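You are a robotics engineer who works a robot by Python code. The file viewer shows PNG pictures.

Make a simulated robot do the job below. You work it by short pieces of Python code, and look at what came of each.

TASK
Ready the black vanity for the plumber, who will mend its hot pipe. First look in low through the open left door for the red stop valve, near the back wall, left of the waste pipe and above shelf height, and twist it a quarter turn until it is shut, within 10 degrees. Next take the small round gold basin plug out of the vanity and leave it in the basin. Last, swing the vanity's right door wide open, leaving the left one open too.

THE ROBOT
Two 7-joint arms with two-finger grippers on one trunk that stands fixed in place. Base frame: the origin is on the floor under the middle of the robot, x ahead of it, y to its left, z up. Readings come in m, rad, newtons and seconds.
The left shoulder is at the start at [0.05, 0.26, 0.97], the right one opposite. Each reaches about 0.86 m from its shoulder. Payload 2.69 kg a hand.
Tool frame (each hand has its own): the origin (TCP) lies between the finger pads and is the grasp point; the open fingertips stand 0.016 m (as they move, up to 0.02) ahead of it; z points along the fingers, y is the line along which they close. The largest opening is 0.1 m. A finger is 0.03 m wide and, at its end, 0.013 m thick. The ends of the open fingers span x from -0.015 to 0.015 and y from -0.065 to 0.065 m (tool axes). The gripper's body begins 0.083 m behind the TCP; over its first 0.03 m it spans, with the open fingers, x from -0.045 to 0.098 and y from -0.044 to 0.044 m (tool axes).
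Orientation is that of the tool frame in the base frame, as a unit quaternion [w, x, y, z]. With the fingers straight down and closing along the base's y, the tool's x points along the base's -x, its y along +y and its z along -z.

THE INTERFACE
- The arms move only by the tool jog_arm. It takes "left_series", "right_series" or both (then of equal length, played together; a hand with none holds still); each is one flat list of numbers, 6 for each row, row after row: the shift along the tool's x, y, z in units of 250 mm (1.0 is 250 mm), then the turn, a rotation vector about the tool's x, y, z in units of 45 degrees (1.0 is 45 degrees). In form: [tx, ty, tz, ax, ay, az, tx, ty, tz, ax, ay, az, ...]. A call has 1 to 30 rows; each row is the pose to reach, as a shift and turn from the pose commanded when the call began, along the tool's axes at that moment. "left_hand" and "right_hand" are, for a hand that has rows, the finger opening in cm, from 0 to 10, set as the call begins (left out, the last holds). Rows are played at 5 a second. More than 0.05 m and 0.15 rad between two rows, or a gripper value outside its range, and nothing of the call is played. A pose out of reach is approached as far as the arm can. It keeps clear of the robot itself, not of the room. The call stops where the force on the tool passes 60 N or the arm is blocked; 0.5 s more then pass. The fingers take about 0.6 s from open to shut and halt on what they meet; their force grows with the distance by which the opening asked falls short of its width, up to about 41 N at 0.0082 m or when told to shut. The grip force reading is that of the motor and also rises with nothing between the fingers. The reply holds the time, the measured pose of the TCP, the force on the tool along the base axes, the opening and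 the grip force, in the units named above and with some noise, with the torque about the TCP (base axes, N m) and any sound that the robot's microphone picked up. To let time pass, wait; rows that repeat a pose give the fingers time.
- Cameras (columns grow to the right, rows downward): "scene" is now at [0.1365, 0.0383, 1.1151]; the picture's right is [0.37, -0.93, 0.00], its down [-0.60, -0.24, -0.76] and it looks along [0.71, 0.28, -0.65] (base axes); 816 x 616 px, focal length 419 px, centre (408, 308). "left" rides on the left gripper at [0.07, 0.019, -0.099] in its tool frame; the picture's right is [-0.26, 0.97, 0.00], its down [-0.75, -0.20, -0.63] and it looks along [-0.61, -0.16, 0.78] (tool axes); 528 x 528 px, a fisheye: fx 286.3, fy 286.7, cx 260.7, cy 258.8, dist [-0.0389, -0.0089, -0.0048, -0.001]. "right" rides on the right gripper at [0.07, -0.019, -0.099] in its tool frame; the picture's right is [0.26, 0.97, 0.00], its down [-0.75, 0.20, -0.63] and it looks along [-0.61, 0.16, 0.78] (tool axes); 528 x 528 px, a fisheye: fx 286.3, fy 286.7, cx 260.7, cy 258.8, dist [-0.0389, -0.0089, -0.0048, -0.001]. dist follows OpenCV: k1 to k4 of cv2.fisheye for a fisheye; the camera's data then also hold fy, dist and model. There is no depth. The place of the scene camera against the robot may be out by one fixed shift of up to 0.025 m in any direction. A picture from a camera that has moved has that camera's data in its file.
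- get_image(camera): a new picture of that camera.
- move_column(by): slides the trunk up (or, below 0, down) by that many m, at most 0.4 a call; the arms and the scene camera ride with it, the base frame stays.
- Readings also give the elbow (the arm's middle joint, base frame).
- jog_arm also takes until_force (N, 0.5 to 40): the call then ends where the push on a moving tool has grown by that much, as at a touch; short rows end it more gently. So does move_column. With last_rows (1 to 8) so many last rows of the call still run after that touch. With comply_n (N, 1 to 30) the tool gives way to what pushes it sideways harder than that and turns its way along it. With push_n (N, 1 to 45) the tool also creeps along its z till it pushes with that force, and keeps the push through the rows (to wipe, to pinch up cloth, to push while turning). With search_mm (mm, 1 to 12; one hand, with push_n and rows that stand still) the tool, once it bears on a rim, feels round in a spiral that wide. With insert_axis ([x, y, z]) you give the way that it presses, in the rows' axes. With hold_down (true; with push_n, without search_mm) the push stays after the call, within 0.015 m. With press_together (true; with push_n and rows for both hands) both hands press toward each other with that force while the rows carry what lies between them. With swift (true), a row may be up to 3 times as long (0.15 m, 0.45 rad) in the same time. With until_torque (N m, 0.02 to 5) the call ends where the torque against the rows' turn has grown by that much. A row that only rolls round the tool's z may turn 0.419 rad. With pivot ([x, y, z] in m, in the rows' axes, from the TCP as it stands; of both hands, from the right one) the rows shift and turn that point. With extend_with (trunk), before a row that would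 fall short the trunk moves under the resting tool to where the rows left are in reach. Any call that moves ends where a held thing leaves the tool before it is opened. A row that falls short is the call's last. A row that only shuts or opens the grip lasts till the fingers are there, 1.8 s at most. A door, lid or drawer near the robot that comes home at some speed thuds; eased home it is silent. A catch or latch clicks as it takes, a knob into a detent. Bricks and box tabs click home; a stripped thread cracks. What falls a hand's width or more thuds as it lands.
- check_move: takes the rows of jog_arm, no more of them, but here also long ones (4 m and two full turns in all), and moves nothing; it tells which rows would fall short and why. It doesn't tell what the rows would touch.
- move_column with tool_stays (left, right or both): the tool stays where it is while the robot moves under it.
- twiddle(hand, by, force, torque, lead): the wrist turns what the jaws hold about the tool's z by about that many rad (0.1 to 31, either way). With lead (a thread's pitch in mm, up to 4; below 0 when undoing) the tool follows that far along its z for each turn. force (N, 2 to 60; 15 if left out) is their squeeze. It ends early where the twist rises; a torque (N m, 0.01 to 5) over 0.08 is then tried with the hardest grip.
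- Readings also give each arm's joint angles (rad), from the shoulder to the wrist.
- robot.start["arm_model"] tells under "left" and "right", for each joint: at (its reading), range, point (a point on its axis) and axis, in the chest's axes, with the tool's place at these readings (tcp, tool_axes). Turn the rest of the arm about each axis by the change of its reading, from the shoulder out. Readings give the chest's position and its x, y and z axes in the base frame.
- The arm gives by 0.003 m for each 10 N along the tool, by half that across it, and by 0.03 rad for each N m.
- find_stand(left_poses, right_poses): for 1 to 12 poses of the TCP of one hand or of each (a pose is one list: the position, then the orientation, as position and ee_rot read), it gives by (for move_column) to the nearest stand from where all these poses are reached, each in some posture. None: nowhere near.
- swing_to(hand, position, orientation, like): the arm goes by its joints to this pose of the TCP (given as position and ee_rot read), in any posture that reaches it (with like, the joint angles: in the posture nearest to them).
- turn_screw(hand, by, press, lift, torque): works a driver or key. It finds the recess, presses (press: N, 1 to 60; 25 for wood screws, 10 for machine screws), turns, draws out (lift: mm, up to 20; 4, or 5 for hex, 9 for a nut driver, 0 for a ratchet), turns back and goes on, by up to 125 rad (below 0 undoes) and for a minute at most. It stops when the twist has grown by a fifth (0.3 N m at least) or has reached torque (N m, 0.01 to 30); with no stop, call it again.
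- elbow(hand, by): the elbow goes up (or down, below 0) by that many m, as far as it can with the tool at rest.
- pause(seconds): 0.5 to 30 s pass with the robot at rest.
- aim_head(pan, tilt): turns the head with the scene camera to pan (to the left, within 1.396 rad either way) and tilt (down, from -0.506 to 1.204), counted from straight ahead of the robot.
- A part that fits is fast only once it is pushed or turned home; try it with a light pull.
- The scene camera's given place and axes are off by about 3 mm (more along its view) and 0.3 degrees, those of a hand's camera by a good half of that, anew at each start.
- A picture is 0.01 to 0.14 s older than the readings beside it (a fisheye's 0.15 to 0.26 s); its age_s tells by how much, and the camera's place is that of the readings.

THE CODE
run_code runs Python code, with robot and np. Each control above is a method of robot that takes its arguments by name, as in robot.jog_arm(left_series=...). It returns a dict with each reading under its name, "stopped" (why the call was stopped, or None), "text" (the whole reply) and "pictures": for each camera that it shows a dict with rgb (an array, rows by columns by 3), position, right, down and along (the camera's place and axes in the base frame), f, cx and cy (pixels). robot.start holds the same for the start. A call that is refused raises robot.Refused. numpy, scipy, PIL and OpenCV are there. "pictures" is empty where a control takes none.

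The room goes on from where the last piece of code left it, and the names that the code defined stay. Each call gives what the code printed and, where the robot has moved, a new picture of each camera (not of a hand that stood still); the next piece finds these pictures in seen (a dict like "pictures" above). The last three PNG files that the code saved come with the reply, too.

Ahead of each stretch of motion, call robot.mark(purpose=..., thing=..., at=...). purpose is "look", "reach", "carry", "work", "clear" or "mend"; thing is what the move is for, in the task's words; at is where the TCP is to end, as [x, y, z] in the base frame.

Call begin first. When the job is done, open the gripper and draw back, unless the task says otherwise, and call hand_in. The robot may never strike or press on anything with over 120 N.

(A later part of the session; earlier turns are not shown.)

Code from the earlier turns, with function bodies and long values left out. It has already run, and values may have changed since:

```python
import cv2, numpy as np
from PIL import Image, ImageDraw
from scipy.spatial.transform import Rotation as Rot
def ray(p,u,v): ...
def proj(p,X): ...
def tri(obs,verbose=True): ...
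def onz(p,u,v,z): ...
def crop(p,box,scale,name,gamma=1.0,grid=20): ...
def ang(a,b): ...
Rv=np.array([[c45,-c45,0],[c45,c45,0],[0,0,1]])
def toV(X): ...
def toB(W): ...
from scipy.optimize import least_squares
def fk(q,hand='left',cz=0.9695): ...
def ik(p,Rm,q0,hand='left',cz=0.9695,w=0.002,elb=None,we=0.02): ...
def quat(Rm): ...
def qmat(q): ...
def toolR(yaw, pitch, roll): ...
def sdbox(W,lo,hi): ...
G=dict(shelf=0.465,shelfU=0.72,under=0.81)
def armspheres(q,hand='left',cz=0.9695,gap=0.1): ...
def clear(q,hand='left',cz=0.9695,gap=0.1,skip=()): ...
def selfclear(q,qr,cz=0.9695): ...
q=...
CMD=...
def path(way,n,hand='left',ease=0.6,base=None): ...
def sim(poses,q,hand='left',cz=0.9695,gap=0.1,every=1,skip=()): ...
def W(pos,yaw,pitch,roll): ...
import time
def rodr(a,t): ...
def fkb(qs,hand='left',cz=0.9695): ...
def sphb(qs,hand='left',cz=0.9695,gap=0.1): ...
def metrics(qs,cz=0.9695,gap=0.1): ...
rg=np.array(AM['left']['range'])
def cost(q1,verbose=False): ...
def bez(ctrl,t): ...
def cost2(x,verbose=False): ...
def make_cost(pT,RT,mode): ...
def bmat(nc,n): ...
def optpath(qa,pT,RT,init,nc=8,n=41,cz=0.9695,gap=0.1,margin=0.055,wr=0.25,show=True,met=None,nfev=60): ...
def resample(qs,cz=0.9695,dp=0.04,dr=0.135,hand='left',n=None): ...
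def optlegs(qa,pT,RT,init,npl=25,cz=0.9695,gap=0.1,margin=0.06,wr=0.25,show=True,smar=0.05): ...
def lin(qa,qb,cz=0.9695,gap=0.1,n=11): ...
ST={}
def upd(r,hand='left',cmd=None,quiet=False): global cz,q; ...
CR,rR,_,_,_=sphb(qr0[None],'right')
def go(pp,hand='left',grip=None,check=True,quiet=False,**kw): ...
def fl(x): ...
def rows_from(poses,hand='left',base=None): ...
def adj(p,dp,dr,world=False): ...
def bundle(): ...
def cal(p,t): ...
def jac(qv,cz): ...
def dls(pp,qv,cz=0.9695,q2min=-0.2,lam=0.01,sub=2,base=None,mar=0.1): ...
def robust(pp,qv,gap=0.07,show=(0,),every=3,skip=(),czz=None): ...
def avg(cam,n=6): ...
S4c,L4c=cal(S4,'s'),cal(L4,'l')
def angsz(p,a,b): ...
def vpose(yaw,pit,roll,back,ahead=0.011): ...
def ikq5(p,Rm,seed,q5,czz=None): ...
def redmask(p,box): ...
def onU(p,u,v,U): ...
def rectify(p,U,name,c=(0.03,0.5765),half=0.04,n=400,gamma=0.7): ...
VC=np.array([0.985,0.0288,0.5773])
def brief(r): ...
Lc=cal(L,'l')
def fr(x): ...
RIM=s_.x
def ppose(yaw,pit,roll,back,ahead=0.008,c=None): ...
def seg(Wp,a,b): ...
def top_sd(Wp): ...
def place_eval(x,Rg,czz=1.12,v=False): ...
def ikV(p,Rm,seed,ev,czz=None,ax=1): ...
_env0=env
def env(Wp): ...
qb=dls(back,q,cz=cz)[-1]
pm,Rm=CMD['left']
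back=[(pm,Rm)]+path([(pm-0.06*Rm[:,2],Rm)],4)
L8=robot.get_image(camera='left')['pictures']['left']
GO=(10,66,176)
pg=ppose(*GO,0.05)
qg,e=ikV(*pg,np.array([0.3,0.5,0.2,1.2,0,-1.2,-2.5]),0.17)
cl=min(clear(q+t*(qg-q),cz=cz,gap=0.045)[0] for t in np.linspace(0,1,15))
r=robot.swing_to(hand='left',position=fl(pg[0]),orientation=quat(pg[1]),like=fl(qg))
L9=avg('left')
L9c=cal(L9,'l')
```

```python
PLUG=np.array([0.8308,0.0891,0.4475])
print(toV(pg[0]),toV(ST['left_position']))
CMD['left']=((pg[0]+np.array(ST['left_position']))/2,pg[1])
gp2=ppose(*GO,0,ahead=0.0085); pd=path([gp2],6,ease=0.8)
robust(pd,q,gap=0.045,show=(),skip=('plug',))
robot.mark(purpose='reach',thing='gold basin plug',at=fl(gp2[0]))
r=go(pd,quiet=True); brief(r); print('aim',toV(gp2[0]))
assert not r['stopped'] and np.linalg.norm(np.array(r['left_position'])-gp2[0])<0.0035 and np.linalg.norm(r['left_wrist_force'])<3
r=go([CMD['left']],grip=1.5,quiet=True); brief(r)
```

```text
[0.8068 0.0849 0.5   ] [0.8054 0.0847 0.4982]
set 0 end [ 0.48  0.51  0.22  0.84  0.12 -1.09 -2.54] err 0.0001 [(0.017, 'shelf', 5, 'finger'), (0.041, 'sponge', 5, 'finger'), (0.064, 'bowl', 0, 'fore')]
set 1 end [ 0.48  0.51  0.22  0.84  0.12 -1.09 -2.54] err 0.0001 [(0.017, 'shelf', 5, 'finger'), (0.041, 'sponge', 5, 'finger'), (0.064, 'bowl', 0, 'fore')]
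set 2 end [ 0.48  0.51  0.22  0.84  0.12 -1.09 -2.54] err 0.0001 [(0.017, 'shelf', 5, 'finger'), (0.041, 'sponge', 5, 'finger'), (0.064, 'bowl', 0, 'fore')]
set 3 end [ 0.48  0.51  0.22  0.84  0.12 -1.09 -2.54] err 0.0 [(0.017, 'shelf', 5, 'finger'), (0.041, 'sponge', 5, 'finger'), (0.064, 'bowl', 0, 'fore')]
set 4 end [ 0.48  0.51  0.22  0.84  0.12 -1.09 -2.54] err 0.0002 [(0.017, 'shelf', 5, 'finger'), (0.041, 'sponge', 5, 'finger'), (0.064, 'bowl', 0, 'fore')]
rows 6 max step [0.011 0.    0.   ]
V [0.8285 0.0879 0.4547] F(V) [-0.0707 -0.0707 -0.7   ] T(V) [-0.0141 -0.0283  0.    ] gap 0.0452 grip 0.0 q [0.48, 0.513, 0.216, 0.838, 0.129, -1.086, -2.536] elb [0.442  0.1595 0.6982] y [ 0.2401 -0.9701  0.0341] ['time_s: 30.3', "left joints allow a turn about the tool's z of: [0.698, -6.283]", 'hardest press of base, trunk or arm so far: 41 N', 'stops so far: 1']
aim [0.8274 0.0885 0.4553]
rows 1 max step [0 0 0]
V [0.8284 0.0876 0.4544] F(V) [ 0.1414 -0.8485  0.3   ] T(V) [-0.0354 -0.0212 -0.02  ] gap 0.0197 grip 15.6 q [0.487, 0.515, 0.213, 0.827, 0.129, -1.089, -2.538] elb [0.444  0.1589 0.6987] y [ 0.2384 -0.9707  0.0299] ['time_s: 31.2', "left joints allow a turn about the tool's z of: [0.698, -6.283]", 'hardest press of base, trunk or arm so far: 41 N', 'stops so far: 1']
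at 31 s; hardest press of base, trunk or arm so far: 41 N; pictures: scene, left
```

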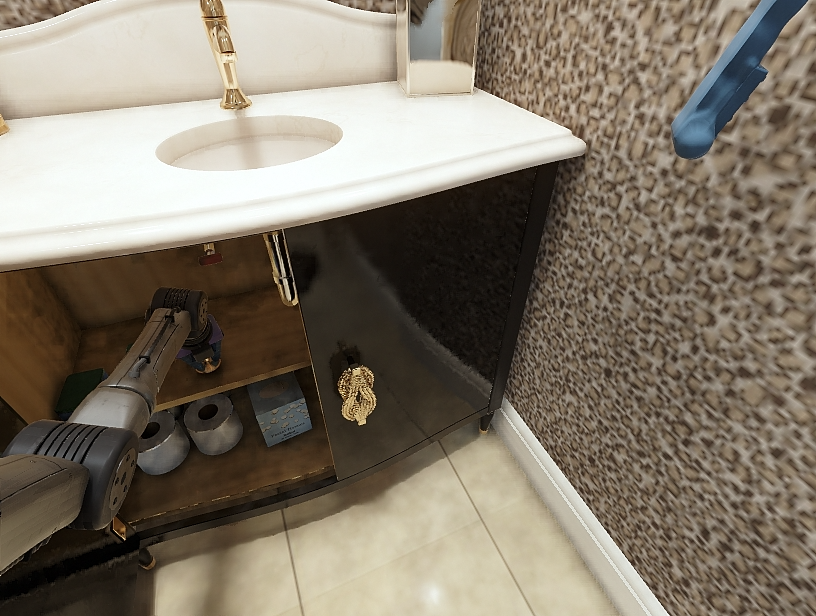

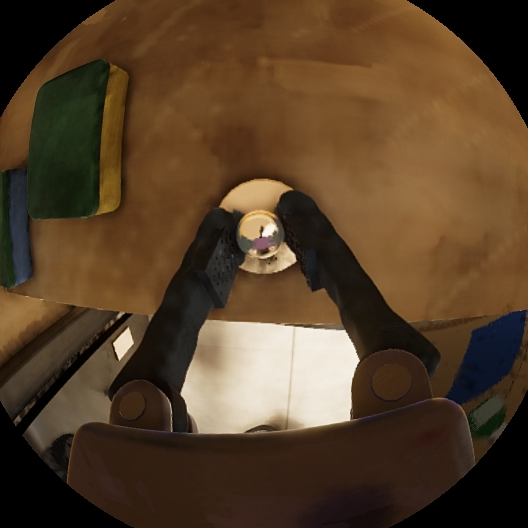

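```python
G['plug']=False
RG=qmat(ST['left_ee_rot']); pG=np.array(ST['left_position'])
plug_bottom_tool=RG.T@(toB((0.8308,0.0891,0.415))-pG); plug_axis_tool=RG.T@np.array([0,0,1.]); print(plug_bottom_tool,plug_axis_tool)
HOLD=True
_env1=env
def env(Wp):
    D=_env1(Wp); Wp=np.atleast_2d(Wp); d,t=top_sd(Wp); D['tap']=t
    return D
def sphb(qs,hand='left',cz=0.9695,gap=0.1):
    P,Q,pts=fkb(qs,hand,0.0); off=np.zeros((len(qs),3)); off[:,2]=cz; P=P+off; pts=pts+off[:,None]; C=[];r=[];nm=[]
    def add(c,rr,n): C.append(c);r.append(rr);nm.append(n)
    for t in np.linspace(0.3,0.86,5): add(pts[:,1]+t*(pts[:,3]-pts[:,1]),0.05,'upper')
    add(pts[:,3],0.062,'elbow')
    for t in np.linspace(0.14,0.86,6): add(pts[:,3]+t*(pts[:,5]-pts[:,3]),0.048,'fore')
    add(pts[:,5],0.06,'wrist')
    for z in(-0.16,-0.115): add(P+Q@np.array([0,0,z]),0.048,'body')
    add(P+Q@np.array([0.078,0.02 if hand=='left' else -0.02,-0.11]),0.026,'cam')
    for s in(-1,1):
        for z in(0.005,-0.03,-0.06): add(P+Q@np.array([0,s*(gap/2+0.005 if z>-0.05 else max(0.035,gap/2)),z]),0.015,'finger')
    if HOLD and hand=='left': add(P+Q@(plug_bottom_tool+0.012*plug_axis_tool),0.026,'plug')
    return np.stack(C,1),np.array(r),nm,P,Q
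def metrics(qs,cz=0.9695,gap=0.1):
    C,r,nm,P,Q=sphb(qs,'left',cz,gap); n,k,_=C.shape
    D=env(C.reshape(-1,3)@Rv); e=np.min([d for d in D.values()],0).reshape(n,k)-r
    Cc=C.copy(); Cc[:,:,2]-=(np.ones(n)*cz-0.9695)[:,None]
    s=(np.linalg.norm(Cc[:,:,None]-CR[0][None,None],axis=-1)-r[None,:,None]-rR[None,None]).min((1,2))
    b=(sdbox(Cc,(-0.15,-0.12,0.0),(0.14,0.12,1.19))-r).min(1)
    return e.min(1),s,b,P,Q
def optmulti(qa,czs,seq,init,end,npl=15,gap=0.02,margin=0.055,wr=0.2,ramp=(0.03,0.03),show=True):
    # seq: index of the joint waypoint at each knot (0 is qa); czs: chest height at each knot
    init=np.array(init,float); nl=len(seq)-1; n=nl*npl+1
    B=np.array([np.interp(np.linspace(0,nl,n),np.arange(nl+1),np.eye(nl+1)[j]) for j in range(nl+1)]).T; czn=B@np.array(czs)
    mg=np.minimum(margin,np.minimum(ramp[0]+0.005*np.arange(n),ramp[1]+0.005*np.arange(n)[::-1])); lo=rg[:,0]+.25; lo[1]=-0.05; hi=rg[:,1]-.25
    def resb(X):
        m=len(X); ctrl=np.concatenate([np.tile(qa,(m,1,1)),X.reshape(m,-1,7)],1); qs=np.einsum('nc,mcj->mnj',B,ctrl[:,seq])
        e,s,b,P,Q=metrics(qs.reshape(-1,7),np.tile(czn,m),gap); e=e.reshape(m,n);s=s.reshape(m,n);b=b.reshape(m,n);P=P.reshape(m,n,3);Q=Q.reshape(m,n,9)
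        step=np.sqrt((np.diff(P,axis=1)**2).sum(-1)+(wr/1.414)**2*(np.diff(Q,axis=1)**2).sum(-1)+0.07**2*(np.diff(qs,axis=1)**2).sum(-1)+1e-10)
        r=[25*np.maximum(mg-e,0),20*np.maximum(0.06-s,0),17*np.maximum(0.05-b,0),12*(np.maximum(lo-ctrl[:,1:],0)+np.maximum(ctrl[:,1:]-hi,0)).reshape(m,-1),
           1.3*np.sqrt(step),60*(P[:,-1]-end[0]),10*(Q[:,-1]-end[1].ravel())]
        return np.concatenate(r,1),qs,e,s,b,P,Q
    def f(x): return resb(x[None])[0][0]
    def J(x):
        X=np.vstack([x,x+1e-5*np.eye(len(x))]); r=resb(X)[0]; return ((r[1:]-r[0])/1e-5).T
    sol=least_squares(f,init.ravel(),J,max_nfev=60)
    _,qs,e,s,b,P,Q=resb(sol.x[None]); qs=qs[0];P=P[0];Q=Q[0].reshape(n,3,3);e=e[0];s=s[0]
    dR=Rot.from_matrix(np.einsum('nji,njk->nik',Q[:-1],Q[1:])).magnitude(); dP=np.linalg.norm(np.diff(P,axis=0),axis=1)
    print('len',dP.sum().round(3),'rot',dR.sum().round(2),'env',e.min().round(3),'self',s.min().round(3),'body',b.min().round(3),round(2*sol.cost,3))
    if show:
        for i in range(0,n,3): print(np.round(qs[i],2),np.round(toV(P[i]),3),'z',np.round(toV(Q[i][:,2]),2),'x',np.round(toV(Q[i][:,0]),2),'elb',np.round(toV(fk(qs[i],cz=czn[i])[2][3]),2),e[i].round(3),s[i].round(2))
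    return sol.x.reshape(-1,7)
CZH=1.13
s_=least_squares(place_eval,[0.8,-0.09,0,0,0],args=(RG,CZH)); pPl,RPl=place_eval(s_.x,RG,CZH,True)
over=(pPl+toB((-0.03,0.0,0.145)),RPl)
lift=path([(CMD['left'][0]+toB((-0.012,0,0.045)),CMD['left'][1])],4); ql=dls(lift,q,cz=cz)[-1]
qo,_,_=ik(*over,np.array([1.2,0.4,0.3,0.8,0,-1.3,-1.5]),cz=CZH); print(qo)
t0=time.time()
M1=optmulti(ql,[cz,cz,CZH,CZH],[0,1,1,2],[[0.1,0.1,-0.3,2.2,0,-1.7,-2.2],qo],over)
print(time.time()-t0)
```

```text
[-0.0133 -0.002   0.0371] [ 0.4016  0.0299 -0.9153]
at [ 0.815 -0.107  0.745] tcp [ 0.8092 -0.1043  0.7874] z [ 0.3015  0.219  -0.928 ] x [0.3602 0.875  0.3236] tilt 7.7 lean 10.0 rim 0.035 tap 0.035 reach 0.625
[ 1.0165  0.2797  0.0108  1.0644 -0.2306 -1.9401 -1.5444]
len 1.187 rot 1.38 env -0.052 self 0.276 body 0.051 52.616
[ 0.4   0.52  0.24  1.08  0.15 -1.26 -2.52] [0.815 0.089 0.5  ] z [ 0.4   0.07 -0.91] x [0.89 0.23 0.41] elb [0.43 0.18 0.69] 0.029 0.39
[ 0.26  0.43  0.13  1.33  0.09 -1.37 -2.36] [0.741 0.029 0.483] z [ 0.39  0.08 -0.92] x [0.9  0.18 0.4 ] elb [0.39 0.18 0.66] 0.018 0.39
[ 0.13  0.33  0.03  1.59  0.03 -1.48 -2.2 ] [ 0.649 -0.023  0.476] z [ 0.37  0.05 -0.93] x [0.91 0.17 0.38] elb [0.34 0.18 0.64] 0.02 0.4
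[-0.01  0.24 -0.08  1.84 -0.03 -1.59 -2.04] [ 0.548 -0.061  0.485] z [ 0.34 -0.01 -0.94] x [0.92 0.2  0.33] elb [0.29 0.19 0.62] 0.02 0.39
[-0.14  0.14 -0.19  2.1  -0.09 -1.7  -1.89] [ 0.447 -0.082  0.513] z [ 0.29 -0.08 -0.95] x [0.93 0.28 0.25] elb [0.23 0.2  0.62] 0.055 0.32
[-0.28  0.05 -0.3   2.35 -0.15 -1.81 -1.73] [ 0.359 -0.084  0.559] z [ 0.21 -0.18 -0.96] x [0.91 0.39 0.13] elb [0.17 0.21 0.62] 0.054 0.28
[-0.28  0.05 -0.3   2.35 -0.15 -1.81 -1.73] [ 0.359 -0.084  0.597] z [ 0.21 -0.18 -0.96] x [0.91 0.39 0.13] elb [0.17 0.21 0.66] 0.054 0.28
[-0.28  0.05 -0.3   2.35 -0.15 -1.81 -1.73] [ 0.359 -0.084  0.635] z [ 0.21 -0.18 -0.96] x [0.91 0.39 0.13] elb [0.17 0.21 0.7 ] 0.054 0.28
[-0.28  0.05 -0.3   2.35 -0.15 -1.81 -1.73] [ 0.359 -0.084  0.672] z [ 0.21 -0.18 -0.96] x [0.91 0.39 0.13] elb [0.17 0.21 0.73] 0.054 0.28
[-0.28  0.05 -0.3   2.35 -0.15 -1.81 -1.73] [ 0.359 -0.084  0.71 ] z [ 0.21 -0.18 -0.96] x [0.91 0.39 0.13] elb [0.17 0.21 0.77] 0.054 0.28
[-0.28  0.05 -0.3   2.35 -0.15 -1.81 -1.73] [ 0.359 -0.084  0.747] z [ 0.21 -0.18 -0.96] x [0.91 0.39 0.13] elb [0.17 0.21 0.81] 0.054 0.28
[-0.02  0.03 -0.15  2.14 -0.27 -1.81 -1.76] [ 0.481 -0.097  0.759] z [ 0.39 -0.05 -0.92] x [0.79 0.53 0.31] elb [0.23 0.14 0.8 ] 0.053 0.28
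[ 0.24  0.02  0.    1.92 -0.39 -1.82 -1.78] [ 0.587 -0.099  0.796] z [ 0.48  0.07 -0.87] x [0.64 0.66 0.4 ] elb [0.29 0.08 0.81] -0.011 0.29
[ 0.5   0.01  0.15  1.7  -0.52 -1.82 -1.81] [ 0.67  -0.094  0.845] z [ 0.49  0.16 -0.86] x [0.5  0.76 0.43] elb [0.35 0.03 0.85] -0.042 0.32
[ 0.76 -0.01  0.3   1.49 -0.64 -1.82 -1.84] [ 0.729 -0.092  0.899] z [ 0.45  0.2  -0.87] x [0.4  0.83 0.39] elb [ 0.39 -0.02  0.9 ] -0.026 0.32
[ 1.02 -0.02  0.45  1.27 -0.76 -1.83 -1.87] [ 0.766 -0.099  0.955] z [ 0.38  0.18 -0.91] x [0.36 0.87 0.33] elb [ 0.43 -0.05  0.97] 0.03 0.29
2.4647223949432373
at 31 s; hardest press of base, trunk or arm so far: 41 N; pictures: none, as the robot has not moved
```

```python
MM={}
for CZH in(1.13,1.17):
    s_=least_squares(place_eval,[0.8,-0.09,0,0,0],args=(RG,CZH)); pPl,RPl=place_eval(s_.x,RG,CZH,True)
    over=(pPl+toB((-0.04,0.0,0.15)),RPl)
    MM[CZH]=optmulti(ql,[cz,cz,cz,CZH,CZH,CZH,CZH],[0,1,2,2,3,4,5],[[-0.1,0.1,0.2,1.9,0,-1.5,-2.3],[0.1,0.1,-0.3,2.2,0,-1.7,-2.2],[0.5,0.1,-0.3,2.0,0,-1.7,-2.0],[0.8,0.1,0,1.7,0,-1.7,-1.8],qo],over,npl=9,margin=0.05)
```

```text
at [ 0.815 -0.107  0.745] tcp [ 0.8092 -0.1043  0.7874] z [ 0.3015  0.219  -0.928 ] x [0.3602 0.875  0.3236] tilt 7.7 lean 10.0 rim 0.035 tap 0.035 reach 0.625
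len 1.208 rot 2.09 env 0.015 self 0.16 body 0.087 2.731
[ 0.4   0.52  0.24  1.08  0.15 -1.26 -2.52] [0.815 0.089 0.5  ] z [ 0.4   0.07 -0.91] x [0.89 0.23 0.41] elb [0.43 0.18 0.69] 0.029 0.39
[ 0.23  0.41  0.19  1.44  0.11 -1.42 -2.45] [0.733 0.029 0.506] z [ 0.4   0.04 -0.91] x [0.91 0.13 0.4 ] elb [0.38 0.18 0.65] 0.041 0.39
[ 0.05  0.3   0.14  1.81  0.07 -1.57 -2.38] [ 0.633 -0.011  0.525] z [ 0.39 -0.02 -0.92] x [0.92 0.08 0.39] elb [0.32 0.19 0.63] 0.042 0.4
[-0.12  0.19  0.09  2.18  0.03 -1.73 -2.32] [ 0.527 -0.025  0.563] z [ 0.36 -0.1  -0.93] x [0.93 0.08 0.36] elb [0.25 0.21 0.62] 0.046 0.35
[-0.08  0.16  0.    2.21 -0.   -1.74 -2.27] [ 0.51  -0.063  0.58 ] z [ 0.38 -0.17 -0.91] x [0.93 0.08 0.37] elb [0.25 0.19 0.62] 0.053 0.32
[-0.03  0.13 -0.08  2.23 -0.04 -1.75 -2.21] [ 0.492 -0.099  0.599] z [ 0.39 -0.23 -0.89] x [0.92 0.09 0.38] elb [0.25 0.17 0.61] 0.051 0.29
[ 0.01  0.09 -0.17  2.26 -0.07 -1.76 -2.16] [ 0.472 -0.133  0.622] z [ 0.4  -0.3  -0.87] x [0.92 0.09 0.39] elb [0.25 0.15 0.61] 0.073 0.25
[ 0.01  0.09 -0.17  2.26 -0.07 -1.76 -2.16] [ 0.472 -0.133  0.684] z [ 0.4  -0.3  -0.87] x [0.92 0.09 0.39] elb [0.25 0.15 0.68] 0.06 0.25
[ 0.01  0.09 -0.17  2.26 -0.07 -1.76 -2.16] [ 0.472 -0.133  0.747] z [ 0.4  -0.3  -0.87] x [0.92 0.09 0.39] elb [0.25 0.15 0.74] 0.06 0.25
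[ 0.01  0.09 -0.17  2.26 -0.07 -1.76 -2.16] [ 0.472 -0.133  0.81 ] z [ 0.4  -0.3  -0.87] x [0.92 0.09 0.39] elb [0.25 0.15 0.8 ] 0.084 0.25
[ 0.17  0.09 -0.2   2.21 -0.04 -1.76 -2.09] [ 0.492 -0.177  0.852] z [ 0.43 -0.39 -0.81] x [0.9  0.15 0.41] elb [0.29 0.12 0.81] 0.065 0.22
[ 0.32  0.09 -0.24  2.16 -0.01 -1.76 -2.02] [ 0.509 -0.218  0.902] z [ 0.47 -0.46 -0.75] x [0.88 0.2  0.43] elb [0.32 0.08 0.82] 0.049 0.19
[ 0.48  0.09 -0.28  2.11  0.01 -1.76 -1.95] [ 0.521 -0.253  0.956] z [ 0.5  -0.53 -0.69] x [0.86 0.24 0.44] elb [0.36 0.05 0.85] 0.063 0.16
[ 0.58  0.1  -0.22  1.98 -0.01 -1.76 -1.91] [ 0.574 -0.253  0.97 ] z [ 0.55 -0.46 -0.7 ] x [0.83 0.36 0.42] elb [0.38 0.03 0.87] 0.05 0.18
[ 0.68  0.11 -0.16  1.85 -0.03 -1.76 -1.87] [ 0.623 -0.248  0.986] z [ 0.58 -0.4  -0.71] x [0.79 0.47 0.39] elb [0.4  0.02 0.89] 0.065 0.2
[ 0.78  0.13 -0.1   1.72 -0.06 -1.76 -1.82] [ 0.668 -0.239  1.003] z [ 0.6  -0.34 -0.72] x [0.74 0.57 0.35] elb [0.42 0.   0.91] 0.083 0.24
[ 0.89  0.06  0.13  1.52 -0.35 -1.76 -1.84] [ 0.742 -0.176  1.002] z [ 0.61 -0.11 -0.78] x [0.55 0.77 0.32] elb [ 0.43 -0.02  0.94] 0.08 0.29
[ 1.   -0.    0.37  1.32 -0.64 -1.77 -1.86] [ 0.774 -0.126  0.976] z [ 0.49  0.08 -0.87] x [0.4  0.86 0.31] elb [ 0.43 -0.05  0.97] 0.052 0.29
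[ 1.11 -0.06  0.6   1.11 -0.92 -1.77 -1.87] [ 0.771 -0.104  0.94 ] z [ 0.31  0.22 -0.93] x [0.36 0.87 0.32] elb [ 0.43 -0.07  1.  ] 0.015 0.26
at [ 0.816 -0.108  0.745] tcp [ 0.8096 -0.1036  0.7878] z [ 0.3297  0.1577 -0.9308] x [0.4458 0.8431 0.3007] tilt 9.3 lean 11.8 rim 0.035 tap 0.035 reach 0.625
len 1.177 rot 1.83 env 0.016 self 0.18 body 0.094 2.58
[ 0.4   0.52  0.24  1.08  0.15 -1.26 -2.52] [0.815 0.089 0.5  ] z [ 0.4   0.07 -0.91] x [0.89 0.23 0.41] elb [0.43 0.18 0.69] 0.029 0.39
[ 0.22  0.4   0.2   1.45  0.11 -1.42 -2.46] [0.731 0.027 0.505] z [ 0.4   0.03 -0.91] x [0.91 0.13 0.4 ] elb [0.37 0.18 0.65] 0.042 0.39
[ 0.04  0.29  0.16  1.83  0.07 -1.57 -2.39] [ 0.628 -0.012  0.526] z [ 0.39 -0.04 -0.92] x [0.92 0.08 0.39] elb [0.31 0.19 0.63] 0.043 0.4
[-0.14  0.17  0.11  2.21  0.03 -1.72 -2.33] [ 0.522 -0.022  0.567] z [ 0.37 -0.12 -0.92] x [0.93 0.1  0.36] elb [0.24 0.21 0.62] 0.047 0.35
[-0.08  0.13  0.02  2.23 -0.   -1.73 -2.27] [ 0.507 -0.067  0.586] z [ 0.38 -0.2  -0.91] x [0.93 0.1  0.36] elb [0.25 0.18 0.61] 0.052 0.32
[-0.02  0.1  -0.08  2.25 -0.03 -1.74 -2.21] [ 0.49  -0.109  0.609] z [ 0.39 -0.27 -0.88] x [0.92 0.1  0.37] elb [0.25 0.16 0.61] 0.053 0.28
[ 0.04  0.07 -0.17  2.26 -0.06 -1.76 -2.16] [ 0.47  -0.147  0.634] z [ 0.39 -0.34 -0.85] x [0.92 0.11 0.38] elb [0.26 0.14 0.61] 0.072 0.24
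[ 0.04  0.07 -0.17  2.26 -0.06 -1.76 -2.16] [ 0.47  -0.147  0.71 ] z [ 0.39 -0.34 -0.85] x [0.92 0.11 0.38] elb [0.26 0.14 0.69] 0.061 0.24
[ 0.04  0.07 -0.17  2.26 -0.06 -1.76 -2.16] [ 0.47  -0.147  0.786] z [ 0.39 -0.34 -0.85] x [0.92 0.11 0.38] elb [0.26 0.14 0.77] 0.072 0.24
[ 0.04  0.07 -0.17  2.26 -0.06 -1.76 -2.16] [ 0.47  -0.147  0.862] z [ 0.39 -0.34 -0.85] x [0.92 0.11 0.38] elb [0.26 0.14 0.84] 0.087 0.24
[ 0.18  0.1  -0.21  2.2  -0.03 -1.76 -2.09] [ 0.494 -0.18   0.893] z [ 0.43 -0.39 -0.81] x [0.9  0.14 0.41] elb [0.29 0.11 0.85] 0.063 0.22
[ 0.32  0.13 -0.25  2.14 -0.01 -1.76 -2.01] [ 0.516 -0.21   0.929] z [ 0.47 -0.42 -0.77] x [0.88 0.18 0.44] elb [0.33 0.09 0.86] 0.048 0.2
[ 0.46  0.16 -0.28  2.08  0.02 -1.76 -1.94] [ 0.538 -0.235  0.969] z [ 0.52 -0.45 -0.73] x [0.85 0.23 0.47] elb [0.37 0.07 0.89] 0.06 0.18
[ 0.54  0.18 -0.23  1.94 -0.02 -1.76 -1.9 ] [ 0.593 -0.228  0.973] z [ 0.57 -0.36 -0.74] x [0.82 0.34 0.46] elb [0.39 0.06 0.9 ] 0.051 0.2
[ 0.62  0.2  -0.18  1.8  -0.06 -1.76 -1.87] [ 0.645 -0.216  0.979] z [ 0.6  -0.26 -0.76] x [0.77 0.45 0.45] elb [0.41 0.05 0.92] 0.057 0.24
[ 0.71  0.21 -0.13  1.66 -0.1  -1.76 -1.83] [ 0.692 -0.199  0.987] z [ 0.61 -0.17 -0.77] x [0.71 0.56 0.44] elb [0.43 0.04 0.94] 0.064 0.27
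[ 0.79  0.15  0.07  1.5  -0.29 -1.76 -1.84] [ 0.744 -0.155  0.989] z [ 0.59 -0.03 -0.81] x [0.58 0.71 0.39] elb [0.43 0.01 0.96] 0.066 0.32
[ 0.88  0.08  0.26  1.34 -0.48 -1.77 -1.86] [ 0.769 -0.121  0.972] z [ 0.49  0.08 -0.87] x [0.49 0.8  0.35] elb [ 0.43 -0.02  0.98] 0.047 0.32
[ 0.96  0.01  0.46  1.19 -0.67 -1.77 -1.88] [ 0.771 -0.104  0.941] z [ 0.34  0.16 -0.93] x [0.44 0.84 0.3 ] elb [ 0.43 -0.04  1.  ] 0.016 0.3
at 31 s; hardest press of base, trunk or arm so far: 41 N; pictures: none, as the robot has not moved
```

```python
def env(Wp):
    D=_env1(Wp); Wp=np.atleast_2d(Wp); d,t=top_sd(Wp); D['tap']=t
    if G.get('above'):
        inb=np.linalg.norm((Wp[:,:2]-RIM[:2])/RIM[2:4],axis=1)<1
        D['counter']=np.where(inb,d,D['counter']); D.pop('bowl'); D.pop('pipe')
    return D
def ZX(pos,z,x):
    z=np.array(z,float);z/=np.linalg.norm(z);x=np.array(x,float);x-=z*(x@z);x/=np.linalg.norm(x)
    return (toB(pos),Rv@np.array([x,np.cross(z,x),z]).T)
CZH=1.17
wayA=[(CMD['left'][0]+toB((-0.012,0,0.04)),CMD['left'][1]),ZX((0.72,0.05,0.52),(0.43,0.1,-0.9),(0.88,0.25,0.4)),ZX((0.57,0.0,0.56),(0.45,0.02,-0.88),(0.88,0.28,0.4)),ZX((0.485,-0.10,0.635),(0.47,-0.25,-0.83),(0.85,0.28,0.4))]
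legA=path(wayA,16); robust(legA,q,gap=0.02,every=1)
print(robot.check_move(left_series=rows_from(legA))['text'])
qA=dls(legA,q,cz=cz,q2min=-0.1)[-1]
print('rise',[round(float(metrics(qA[None],c_,0.02)[0][0]),3) for c_ in np.linspace(cz,CZH,6)])
bC=(legA[-1][0]+[0,0,CZH-cz],legA[-1][1])
wayC=[ZX((0.515,-0.145,0.945),(0.55,-0.36,-0.73),(0.8,0.33,0.45)),ZX((0.63,-0.16,0.98),(0.64,-0.22,-0.72),(0.7,0.5,0.45)),ZX((0.765,-0.115,0.955),(0.48,0.08,-0.87),(0.49,0.8,0.35)),(pPl+toB((-0.025,0.0,0.085)),RPl)]
legC=path(wayC,18,base=bC); G['above']=True; robust(legC,qA,gap=0.02,every=1,czz=CZH); G['above']=False
```

```text
set 0 end [-0.04  0.05 -0.1   2.34 -0.18 -1.76 -2.09] err 0.0002 [(0.001, 'shelf', 0, 'plug'), (0.036, 'counter', 6, 'wrist'), (0.046, 'ldoor', 8, 'elbow')]
     0 [ 0.45  0.52  0.22  0.93  0.14 -1.15 -2.53] elb [0.437 0.167 0.695] ldoor 0.086
     1 [ 0.42  0.52  0.24  1.03  0.14 -1.23 -2.52] elb [0.432 0.174 0.691] ldoor 0.079
     2 [ 0.37  0.51  0.25  1.13  0.14 -1.29 -2.5 ] elb [0.423 0.181 0.684] ldoor 0.072
     3 [ 0.3   0.48  0.25  1.27  0.12 -1.35 -2.45] elb [0.404 0.187 0.671] ldoor 0.066
     4 [ 0.22  0.44  0.24  1.44  0.07 -1.42 -2.38] elb [0.38  0.19  0.657] ldoor 0.063
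     5 [ 0.16  0.39  0.22  1.58  0.02 -1.5  -2.32] elb [0.358 0.193 0.645] ldoor 0.06
     6 [ 0.08  0.34  0.21  1.73 -0.   -1.56 -2.28] elb [0.333 0.198 0.636] ldoor 0.055
     7 [ 0.01  0.3   0.2   1.88 -0.03 -1.61 -2.24] elb [0.306 0.204 0.628] ldoor 0.049
     8 [-0.05  0.25  0.17  2.   -0.06 -1.65 -2.2 ] elb [0.282 0.207 0.623] ldoor 0.046
     9 [-0.08  0.21  0.13  2.09 -0.1  -1.68 -2.17] elb [0.265 0.203 0.619] ldoor 0.05
     10 [-0.08  0.17  0.07  2.15 -0.14 -1.71 -2.15] elb [0.256 0.194 0.617] ldoor 0.059
     11 [-0.08  0.14  0.03  2.21 -0.16 -1.74 -2.13] elb [0.248 0.185 0.615] ldoor 0.068
     12 [-0.07  0.11 -0.01  2.26 -0.17 -1.75 -2.12] elb [0.242 0.176 0.614] ldoor 0.077
     13 [-0.06  0.08 -0.05  2.3  -0.17 -1.75 -2.11] elb [0.237 0.168 0.613] ldoor 0.085
     14 [-0.05  0.06 -0.08  2.32 -0.17 -1.76 -2.1 ] elb [0.235 0.16  0.612] ldoor 0.093
     15 [-0.04  0.05 -0.1   2.34 -0.18 -1.76 -2.09] elb [0.233 0.154 0.612] ldoor 0.099
set 1 end [-0.04  0.05 -0.1   2.34 -0.18 -1.76 -2.09] err 0.0002 [(0.001, 'shelf', 0, 'plug'), (0.036, 'counter', 6, 'wrist'), (0.046, 'ldoor', 8, 'elbow')]
set 2 end [-0.04  0.05 -0.1   2.34 -0.18 -1.76 -2.09] err 0.0001 [(0.0, 'shelf', 0, 'plug'), (0.036, 'counter', 6, 'wrist'), (0.046, 'ldoor', 8, 'elbow')]
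set 3 end [-0.04  0.05 -0.1   2.34 -0.18 -1.76 -2.09] err 0.0002 [(0.001, 'shelf', 0, 'plug'), (0.036, 'counter', 6, 'wrist'), (0.046, 'ldoor', 8, 'elbow')]
set 4 end [-0.04  0.05 -0.1   2.34 -0.18 -1.76 -2.09] err 0.0001 [(0.0, 'shelf', 0, 'plug'), (0.036, 'counter', 6, 'wrist'), (0.046, 'ldoor', 8, 'elbow')]
rows 16 max step [0.041 0.057 0.057]
every row is in reach
rise [0.064, 0.056, 0.056, 0.062, 0.071, 0.069]
set 0 end [ 0.86  0.16  0.24  1.05 -0.38 -1.68 -1.68] err 0.0002 [(0.042, 'tap', 17, 'cam'), (0.048, 'counter', 5, 'plug'), (0.098, 'rdoor', 0, 'plug')]
     0 [-0.02  0.04 -0.1   2.35 -0.17 -1.77 -2.1 ] elb [0.238 0.147 0.84 ] ldoor 0.107
     1 [ 0.02  0.04 -0.1   2.37 -0.17 -1.78 -2.1 ] elb [0.245 0.137 0.841] ldoor 0.117
     2 [ 0.07  0.03 -0.1   2.37 -0.16 -1.79 -2.11] elb [0.255 0.125 0.842] ldoor 0.13
     3 [ 0.13  0.03 -0.1   2.36 -0.16 -1.8  -2.11] elb [0.268 0.109 0.845] ldoor 0.145
     4 [ 0.2   0.02 -0.11  2.33 -0.18 -1.81 -2.1 ] elb [0.282 0.092 0.85 ] ldoor 0.163
     5 [ 0.28  0.02 -0.1   2.26 -0.21 -1.81 -2.09] elb [0.299 0.075 0.858] ldoor 0.181
     6 [ 0.36  0.03 -0.07  2.17 -0.23 -1.81 -2.07] elb [0.321 0.059 0.869] ldoor 0.199
     7 [ 0.44  0.05 -0.03  2.06 -0.25 -1.79 -2.05] elb [0.342 0.046 0.881] ldoor 0.214
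     8 [ 0.51  0.06  0.02  1.96 -0.26 -1.78 -2.02] elb [0.359 0.036 0.892] ldoor 0.226
     9 [ 0.58  0.07  0.07  1.84 -0.28 -1.78 -1.99] elb [0.377 0.026 0.906] ldoor 0.239
     10 [ 0.66  0.09  0.12  1.7  -0.31 -1.78 -1.93] elb [0.396 0.018 0.923] ldoor 0.253
     11 [ 0.74  0.11  0.15  1.55 -0.34 -1.78 -1.88] elb [0.414 0.011 0.941] ldoor 0.265
     12 [ 0.8   0.13  0.18  1.43 -0.36 -1.78 -1.82] elb [0.427 0.007 0.956] ldoor 0.275
     13 [ 0.83  0.14  0.19  1.33 -0.38 -1.78 -1.79] elb [0.435 0.005 0.965] ldoor 0.281
     14 [ 0.85  0.15  0.21  1.25 -0.39 -1.76 -1.75] elb [0.439 0.005 0.97 ] ldoor 0.283
     15 [ 0.86  0.16  0.22  1.17 -0.39 -1.73 -1.72] elb [0.441 0.005 0.971] ldoor 0.283
     16 [ 0.86  0.16  0.24  1.1  -0.38 -1.7  -1.7 ] elb [0.443 0.006 0.973] ldoor 0.283
     17 [ 0.86  0.16  0.24  1.05 -0.38 -1.68 -1.68] elb [0.444 0.006 0.974] ldoor 0.283
set 1 end [ 0.86  0.16  0.24  1.05 -0.38 -1.68 -1.68] err 0.0002 [(0.042, 'tap', 17, 'cam'), (0.048, 'counter', 5, 'plug'), (0.098, 'rdoor', 0, 'plug')]
set 2 end [ 0.86  0.16  0.24  1.05 -0.38 -1.68 -1.68] err 0.0002 [(0.042, 'tap', 17, 'cam'), (0.048, 'counter', 5, 'plug'), (0.098, 'rdoor', 0, 'plug')]
set 3 end [ 0.86  0.16  0.24  1.05 -0.38 -1.68 -1.68] err 0.0001 [(0.042, 'tap', 17, 'cam'), (0.048, 'counter', 5, 'plug'), (0.098, 'rdoor', 0, 'plug')]
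set 4 end [ 0.86  0.16  0.25  1.05 -0.39 -1.68 -1.69] err 0.0001 [(0.042, 'tap', 17, 'cam'), (0.048, 'counter', 5, 'plug'), (0.098, 'rdoor', 0, 'plug')]
at 31 s; hardest press of base, trunk or arm so far: 41 N; pictures: scene
```

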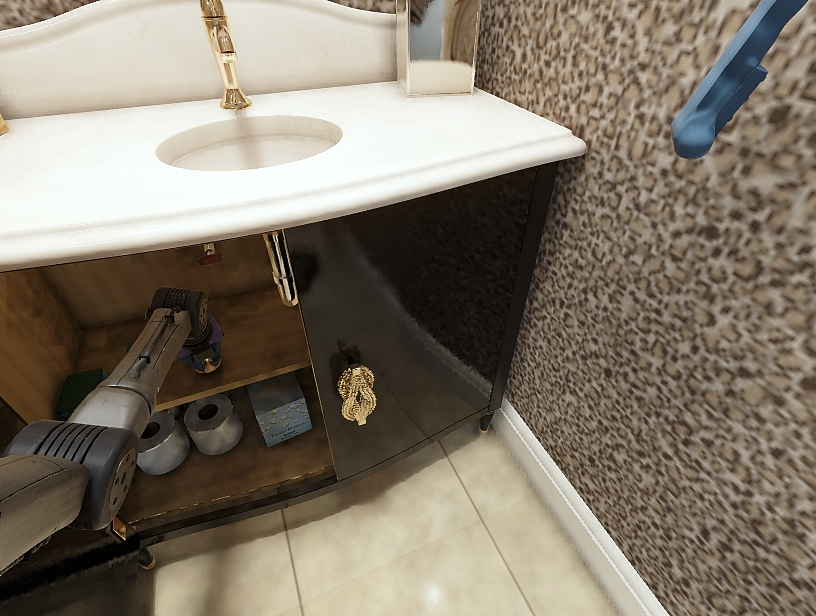

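```python
wayA=[(CMD['left'][0]+toB((-0.015,0,0.035)),CMD['left'][1]),ZX((0.72,0.05,0.505),(0.47,0.12,-0.87),(0.85,0.25,0.45)),ZX((0.575,0.005,0.54),(0.5,0.07,-0.86),(0.85,0.28,0.45)),ZX((0.485,-0.10,0.632),(0.53,-0.25,-0.80),(0.8,0.28,0.45))]
legA=path(wayA,17); robust(legA,q,gap=0.02,every=4,skip=('shelf',))
robot.mark(purpose='carry',thing='gold basin plug',at=fl(pPl))
r=go(legA,grip=1.15,quiet=True); brief(r)
```

```text
set 0 end [-0.09  0.04 -0.13  2.34 -0.25 -1.67 -2.09] err 0.0002 [(0.044, 'ldoor', 8, 'elbow'), (0.048, 'handle', 13, 'plug'), (0.054, 'sponge', 0, 'plug')]
     0 [ 0.44  0.52  0.22  0.93  0.14 -1.15 -2.53] elb [0.436 0.168 0.694] ldoor 0.085
     4 [ 0.21  0.42  0.23  1.41  0.03 -1.36 -2.35] elb [0.375 0.19  0.654] ldoor 0.063
     8 [-0.07  0.24  0.15  1.94 -0.15 -1.55 -2.17] elb [0.275 0.209 0.622] ldoor 0.044
     12 [-0.11  0.11 -0.02  2.2  -0.26 -1.66 -2.11] elb [0.233 0.185 0.614] ldoor 0.068
     16 [-0.09  0.04 -0.13  2.34 -0.25 -1.67 -2.09] elb [0.22  0.162 0.612] ldoor 0.091
set 1 end [-0.09  0.04 -0.13  2.34 -0.25 -1.67 -2.09] err 0.0002 [(0.044, 'ldoor', 8, 'elbow'), (0.048, 'handle', 13, 'plug'), (0.054, 'sponge', 0, 'plug')]
set 2 end [-0.09  0.04 -0.13  2.34 -0.25 -1.67 -2.09] err 0.0002 [(0.044, 'ldoor', 8, 'elbow'), (0.048, 'handle', 13, 'plug'), (0.054, 'sponge', 0, 'plug')]
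set 3 end [-0.09  0.04 -0.13  2.34 -0.25 -1.67 -2.09] err 0.0001 [(0.045, 'ldoor', 8, 'elbow'), (0.048, 'handle', 13, 'plug'), (0.054, 'sponge', 0, 'plug')]
set 4 end [-0.09  0.04 -0.13  2.34 -0.25 -1.67 -2.09] err 0.0001 [(0.044, 'ldoor', 8, 'elbow'), (0.048, 'handle', 13, 'plug'), (0.054, 'sponge', 0, 'plug')]
rows 17 max step [0.039 0.061 0.061]
V [ 0.4845 -0.1004  0.6321] F(V) [ 0.0707 -0.0707  0.    ] T(V) [-0.0071  0.0071  0.01  ] gap 0.0198 grip 31.5 q [-0.086, 0.028, -0.126, 2.342, -0.26, -1.676, -2.098] elb [0.2196 0.1585 0.6129] y [ 0.1219 -0.9224  0.3666] ['time_s: 35.0', "left joints allow a turn about the tool's z of: [2.793, -0.175]", 'hardest press of base, trunk or arm so far: 41 N', 'stops so far: 1']
at 35 s; hardest press of base, trunk or arm so far: 41 N; pictures: scene, left
```

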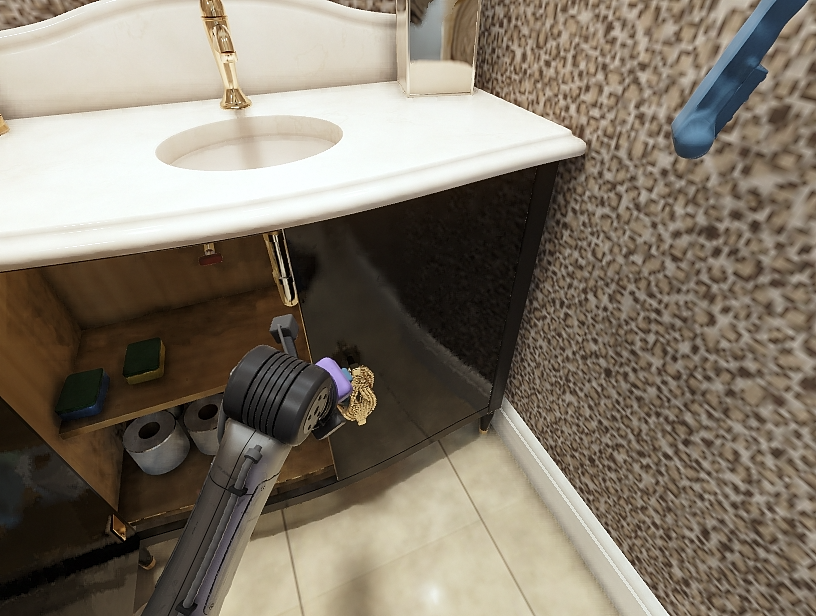

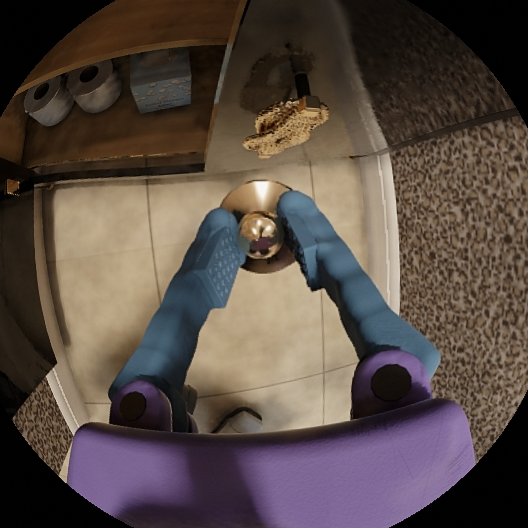

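```python
L10=avg('left'); L10c=cal(L10,'l'); S10=avg('scene'); R10=avg('right')
robot.mark(purpose='look',thing='wall beside the right elbow, before the trunk rises',at=fl(CMD['left'][0]))
r=robot.aim_head(pan=-1.0,tilt=-0.1)
```

```text
at 37 s; hardest press of base, trunk or arm so far: 41 N; pictures: scene
```

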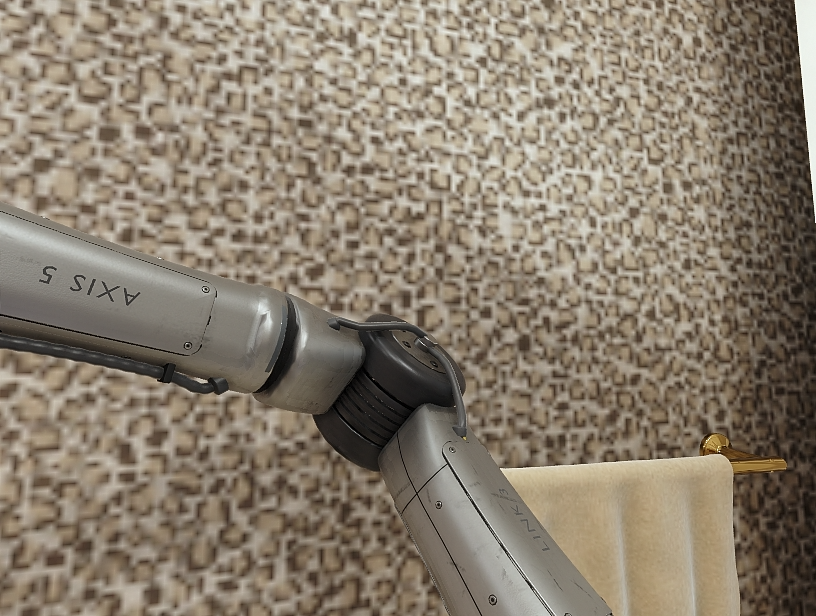

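```python
SW=seen['scene']
def onVv(p,u,v,V):
    o,d=ray(p,u,v);o,d=toV(o),toV(d); return o+d*(V-o[1])/d[1]
print('rail',onVv(SW,713,446,-0.595),onVv(SW,505,470,-0.52),onVv(SW,787,464,-0.52))
robot.mark(purpose='look',thing='basin',at=fl(CMD['left'][0]))
r=robot.aim_head(pan=0.379,tilt=0.705)
print('rise',[round(float(metrics(q[None],c_,0.02)[0][0]),3) for c_ in np.linspace(cz,CZH,8)])
robot.mark(purpose='carry',thing='gold basin plug',at=fl(pPl))
r=robot.move_column(by=float(CZH-cz)); upd(r,quiet=True); brief(r); print(cz)
```

```text
rail [-0.4935 -0.595   1.0552] [-0.1717 -0.52    1.0646] [-0.5096 -0.52    1.0513]
rise [0.062, 0.067, 0.066, 0.066, 0.069, 0.076, 0.068, 0.068]
V [ 0.4844 -0.1008  0.8601] F(V) [-0.9192  0.0707 -0.8   ] T(V) [ 0.0141 -0.0141  0.03  ] gap 0.0198 grip 30.9 q [-0.089, 0.024, -0.122, 2.34, -0.262, -1.67, -2.101] elb [0.2134 0.1591 0.8401] y [ 0.1218 -0.9229  0.3654] ['time_s: 42.2', 'hardest press of base, trunk or arm so far: 41 N', 'stops so far: 1']
1.1692
at 42 s; hardest press of base, trunk or arm so far: 41 N; pictures: scene, right, left
```

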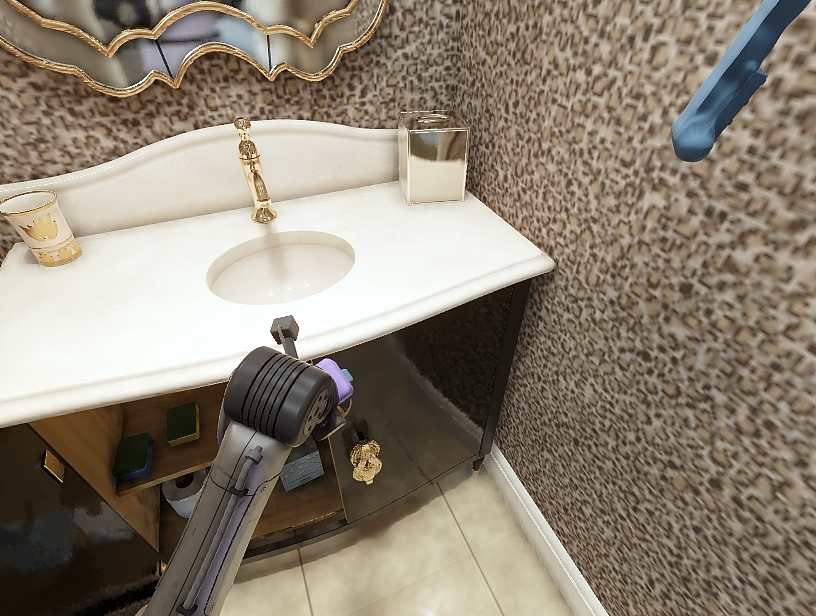

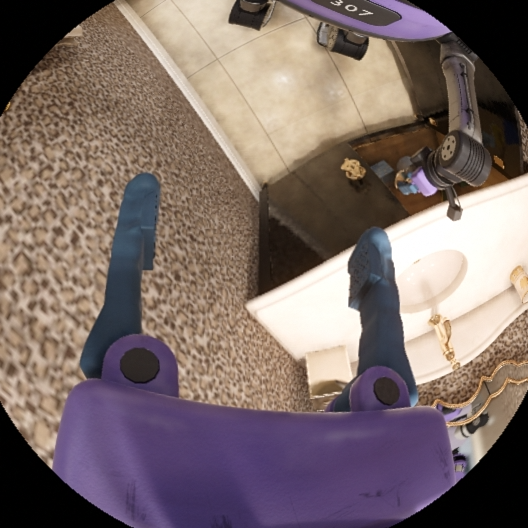

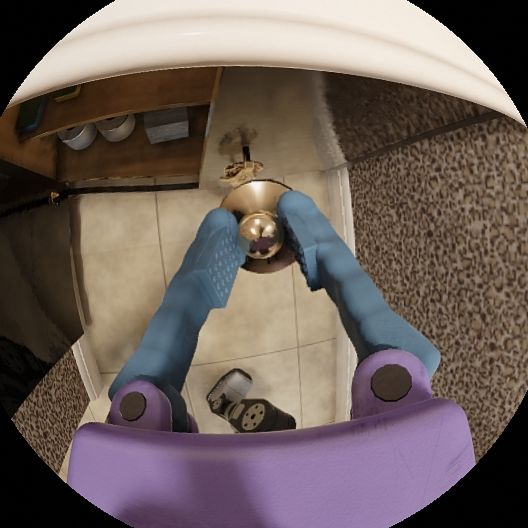

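```python
S11=avg('scene'); L11=avg('left'); L11c=cal(L11,'l'); S11c=cal(S11,'s')
print('nose',toV(onz(L11c,260,67,0.84)),'spout px',proj(S11c,toB((0.868,-0.097,0.9637))))
G['above']=True
wayC=[ZX((0.512,-0.14,0.95),(0.58,-0.36,-0.71),(0.8,0.33,0.45)),ZX((0.63,-0.155,0.985),(0.65,-0.22,-0.70),(0.7,0.5,0.45)),ZX((0.76,-0.112,0.955),(0.49,0.08,-0.86),(0.49,0.8,0.35)),(pPl+toB((-0.025,0.0,0.085)),RPl)]
legC=path(wayC,18); robust(legC,q,gap=0.02,every=6)
robot.mark(purpose='carry',thing='gold basin plug',at=fl(pPl))
r=go(legC,quiet=True); brief(r)
```

```text
nose [ 0.5845 -0.1143  0.84  ] spout px [263.2766 205.0437]
set 0 end [ 0.87  0.14  0.28  1.05 -0.42 -1.67 -1.7 ] err 0.0002 [(0.042, 'tap', 17, 'cam'), (0.05, 'counter', 17, 'finger'), (0.097, 'rdoor', 0, 'plug')]
     0 [-0.06  0.02 -0.12  2.36 -0.25 -1.7  -2.11] elb [0.222 0.151 0.839] ldoor 0.103
     6 [ 0.34 -0.   -0.06  2.21 -0.27 -1.79 -2.11] elb [0.31  0.056 0.865] ldoor 0.201
     12 [ 0.78  0.1   0.21  1.48 -0.4  -1.78 -1.86] elb [0.418 0.003 0.949] ldoor 0.276
set 1 end [ 0.87  0.14  0.28  1.05 -0.42 -1.67 -1.7 ] err 0.0002 [(0.042, 'tap', 17, 'cam'), (0.05, 'counter', 17, 'finger'), (0.097, 'rdoor', 0, 'plug')]
set 2 end [ 0.87  0.14  0.28  1.05 -0.42 -1.67 -1.7 ] err 0.0002 [(0.042, 'tap', 17, 'cam'), (0.051, 'counter', 17, 'finger'), (0.097, 'rdoor', 0, 'plug')]
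set 3 end [ 0.87  0.15  0.28  1.05 -0.42 -1.67 -1.7 ] err 0.0001 [(0.042, 'tap', 17, 'cam'), (0.051, 'counter', 17, 'finger'), (0.097, 'rdoor', 0, 'plug')]
set 4 end [ 0.87  0.14  0.28  1.05 -0.43 -1.67 -1.71] err 0.0001 [(0.042, 'tap', 17, 'cam'), (0.051, 'counter', 17, 'finger'), (0.097, 'rdoor', 0, 'plug')]
rows 18 max step [0.039 0.129 0.129]
V [ 0.7859 -0.1054  0.8737] F(V) [-0.495   0.7778  0.    ] T(V) [ 0.0495 -0.0212 -0.02  ] gap 0.02 grip 31.3 q [0.869, 0.152, 0.265, 1.044, -0.405, -1.669, -1.695] elb [0.4434 0.0013 0.9766] y [ 0.831  -0.5135  0.214 ] ['time_s: 46.3', "left joints allow a turn about the tool's z of: [1.745, -5.061]", 'hardest press of base, trunk or arm so far: 41 N', 'stops so far: 1']
at 46 s; hardest press of base, trunk or arm so far: 41 N; pictures: scene, left
```

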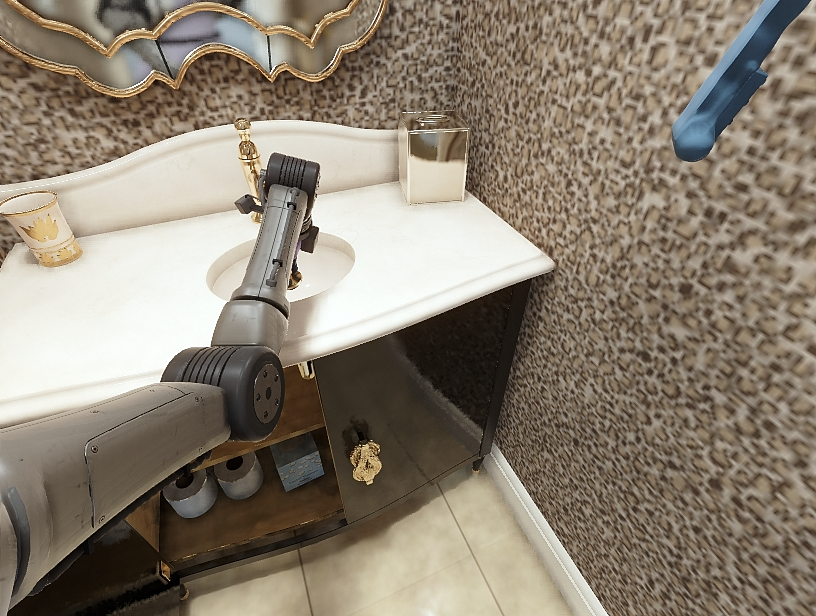

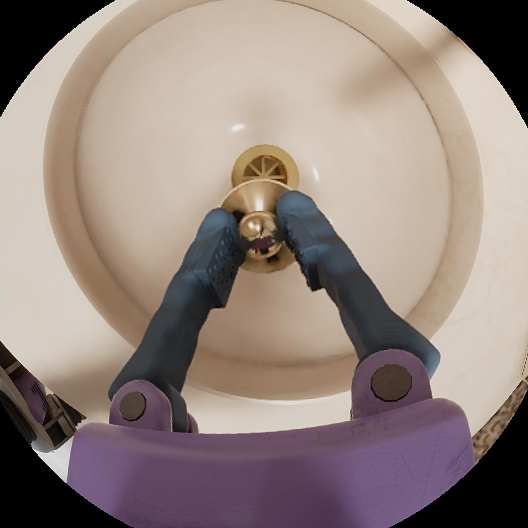

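```python
L12=avg('left'); L12c=cal(L12,'l')
DR=toV(tri([(L12c,265,177),(Lc,318.5,254.5)])); print('drain',DR,'flange dia',angsz(L12c,(231.5,178),(298.5,178))*np.linalg.norm(toB(DR)-L12c['position']))
assert 0.72<DR[2]<0.765
ZB=DR[2]
ax=RPl@plug_axis_tool; Rf=Rot.from_rotvec(0.45*np.cross(ax,[0,0,1])).as_matrix()@RPl
pf=toB(DR)-Rf@plug_bottom_tool; print('final tcp',toV(pf),'lean',np.degrees(np.arccos((Rf@plug_axis_tool)[2])))
d1=path([(pf+[0,0,0.018],Rf)],6); d2=[(pf+[0,0,z],Rf) for z in np.arange(0.015,-0.0135,-0.003)]
robust(d1+d2,q,gap=0.035,every=5)
C,r_,nm,_,_=sphb(dls(d1+d2,q,cz=cz)[-4:-3],'left',cz,0.04); dd=top_sd(C[0]@Rv)[0]-r_; print([(n_,round(float(x),3)) for n_,x in zip(nm,dd)])
print(robot.check_move(left_series=rows_from(d1+d2))['text'])
```

```text
[0.6508 0.5043 0.7388] res [0.0011 0.0011]
drain [ 0.8168 -0.1036  0.7388] flange dia 0.05917989647630751
final tcp [ 0.814  -0.1024  0.7782] lean 6.509156893059403
set 0 end [ 1.09  0.23  0.22  0.27 -0.46 -1.24 -1.51] err 0.0002 [(-0.026, 'counter', 15, 'plug'), (0.013, 'tap', 3, 'cam'), (0.102, 'rdoor', 15, 'body')]
     0 [ 0.87  0.16  0.26  1.   -0.41 -1.65 -1.69] elb [0.444 0.004 0.977] ldoor 0.287
     5 [ 1.03  0.22  0.23  0.49 -0.44 -1.38 -1.58] elb [0.474 0.    1.021] ldoor 0.311
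     10 [ 1.04  0.22  0.23  0.4  -0.45 -1.32 -1.55] elb [0.477 0.    1.027] ldoor 0.315
     15 [ 1.09  0.23  0.22  0.27 -0.46 -1.24 -1.51] elb [ 0.483 -0.001  1.04 ] ldoor 0.323
set 1 end [ 1.09  0.23  0.22  0.27 -0.46 -1.24 -1.51] err 0.0002 [(-0.026, 'counter', 15, 'plug'), (0.013, 'tap', 3, 'cam'), (0.102, 'rdoor', 15, 'body')]
set 2 end [ 1.09  0.23  0.22  0.27 -0.46 -1.24 -1.51] err 0.0002 [(-0.026, 'counter', 15, 'plug'), (0.013, 'tap', 3, 'cam'), (0.102, 'rdoor', 15, 'body')]
set 3 end [ 1.09  0.24  0.22  0.26 -0.46 -1.23 -1.51] err 0.0001 [(-0.026, 'counter', 15, 'plug'), (0.013, 'tap', 3, 'cam'), (0.102, 'rdoor', 15, 'body')]
set 4 end [ 1.09  0.23  0.22  0.27 -0.46 -1.24 -1.51] err 0.0002 [(-0.026, 'counter', 15, 'plug'), (0.013, 'tap', 3, 'cam'), (0.102, 'rdoor', 15, 'body')]
[('upper', 0.208), ('upper', 0.189), ('upper', 0.169), ('upper', 0.149), ('upper', 0.13), ('elbow', 0.098), ('fore', 0.103), ('fore', 0.093), ('fore', 0.084), ('fore', 0.075), ('fore', 0.065), ('fore', 0.058), ('wrist', 0.047), ('body', 0.037), ('body', 0.036), ('cam', 0.066), ('finger', 0.012), ('finger', 0.043), ('finger', 0.056), ('finger', 0.016), ('finger', 0.05), ('finger', 0.076), ('plug', -0.017)]
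rows 16 max step [0.018 0.02  0.02 ]
every row is in reach
at 46 s; hardest press of base, trunk or arm so far: 41 N; pictures: scene
```

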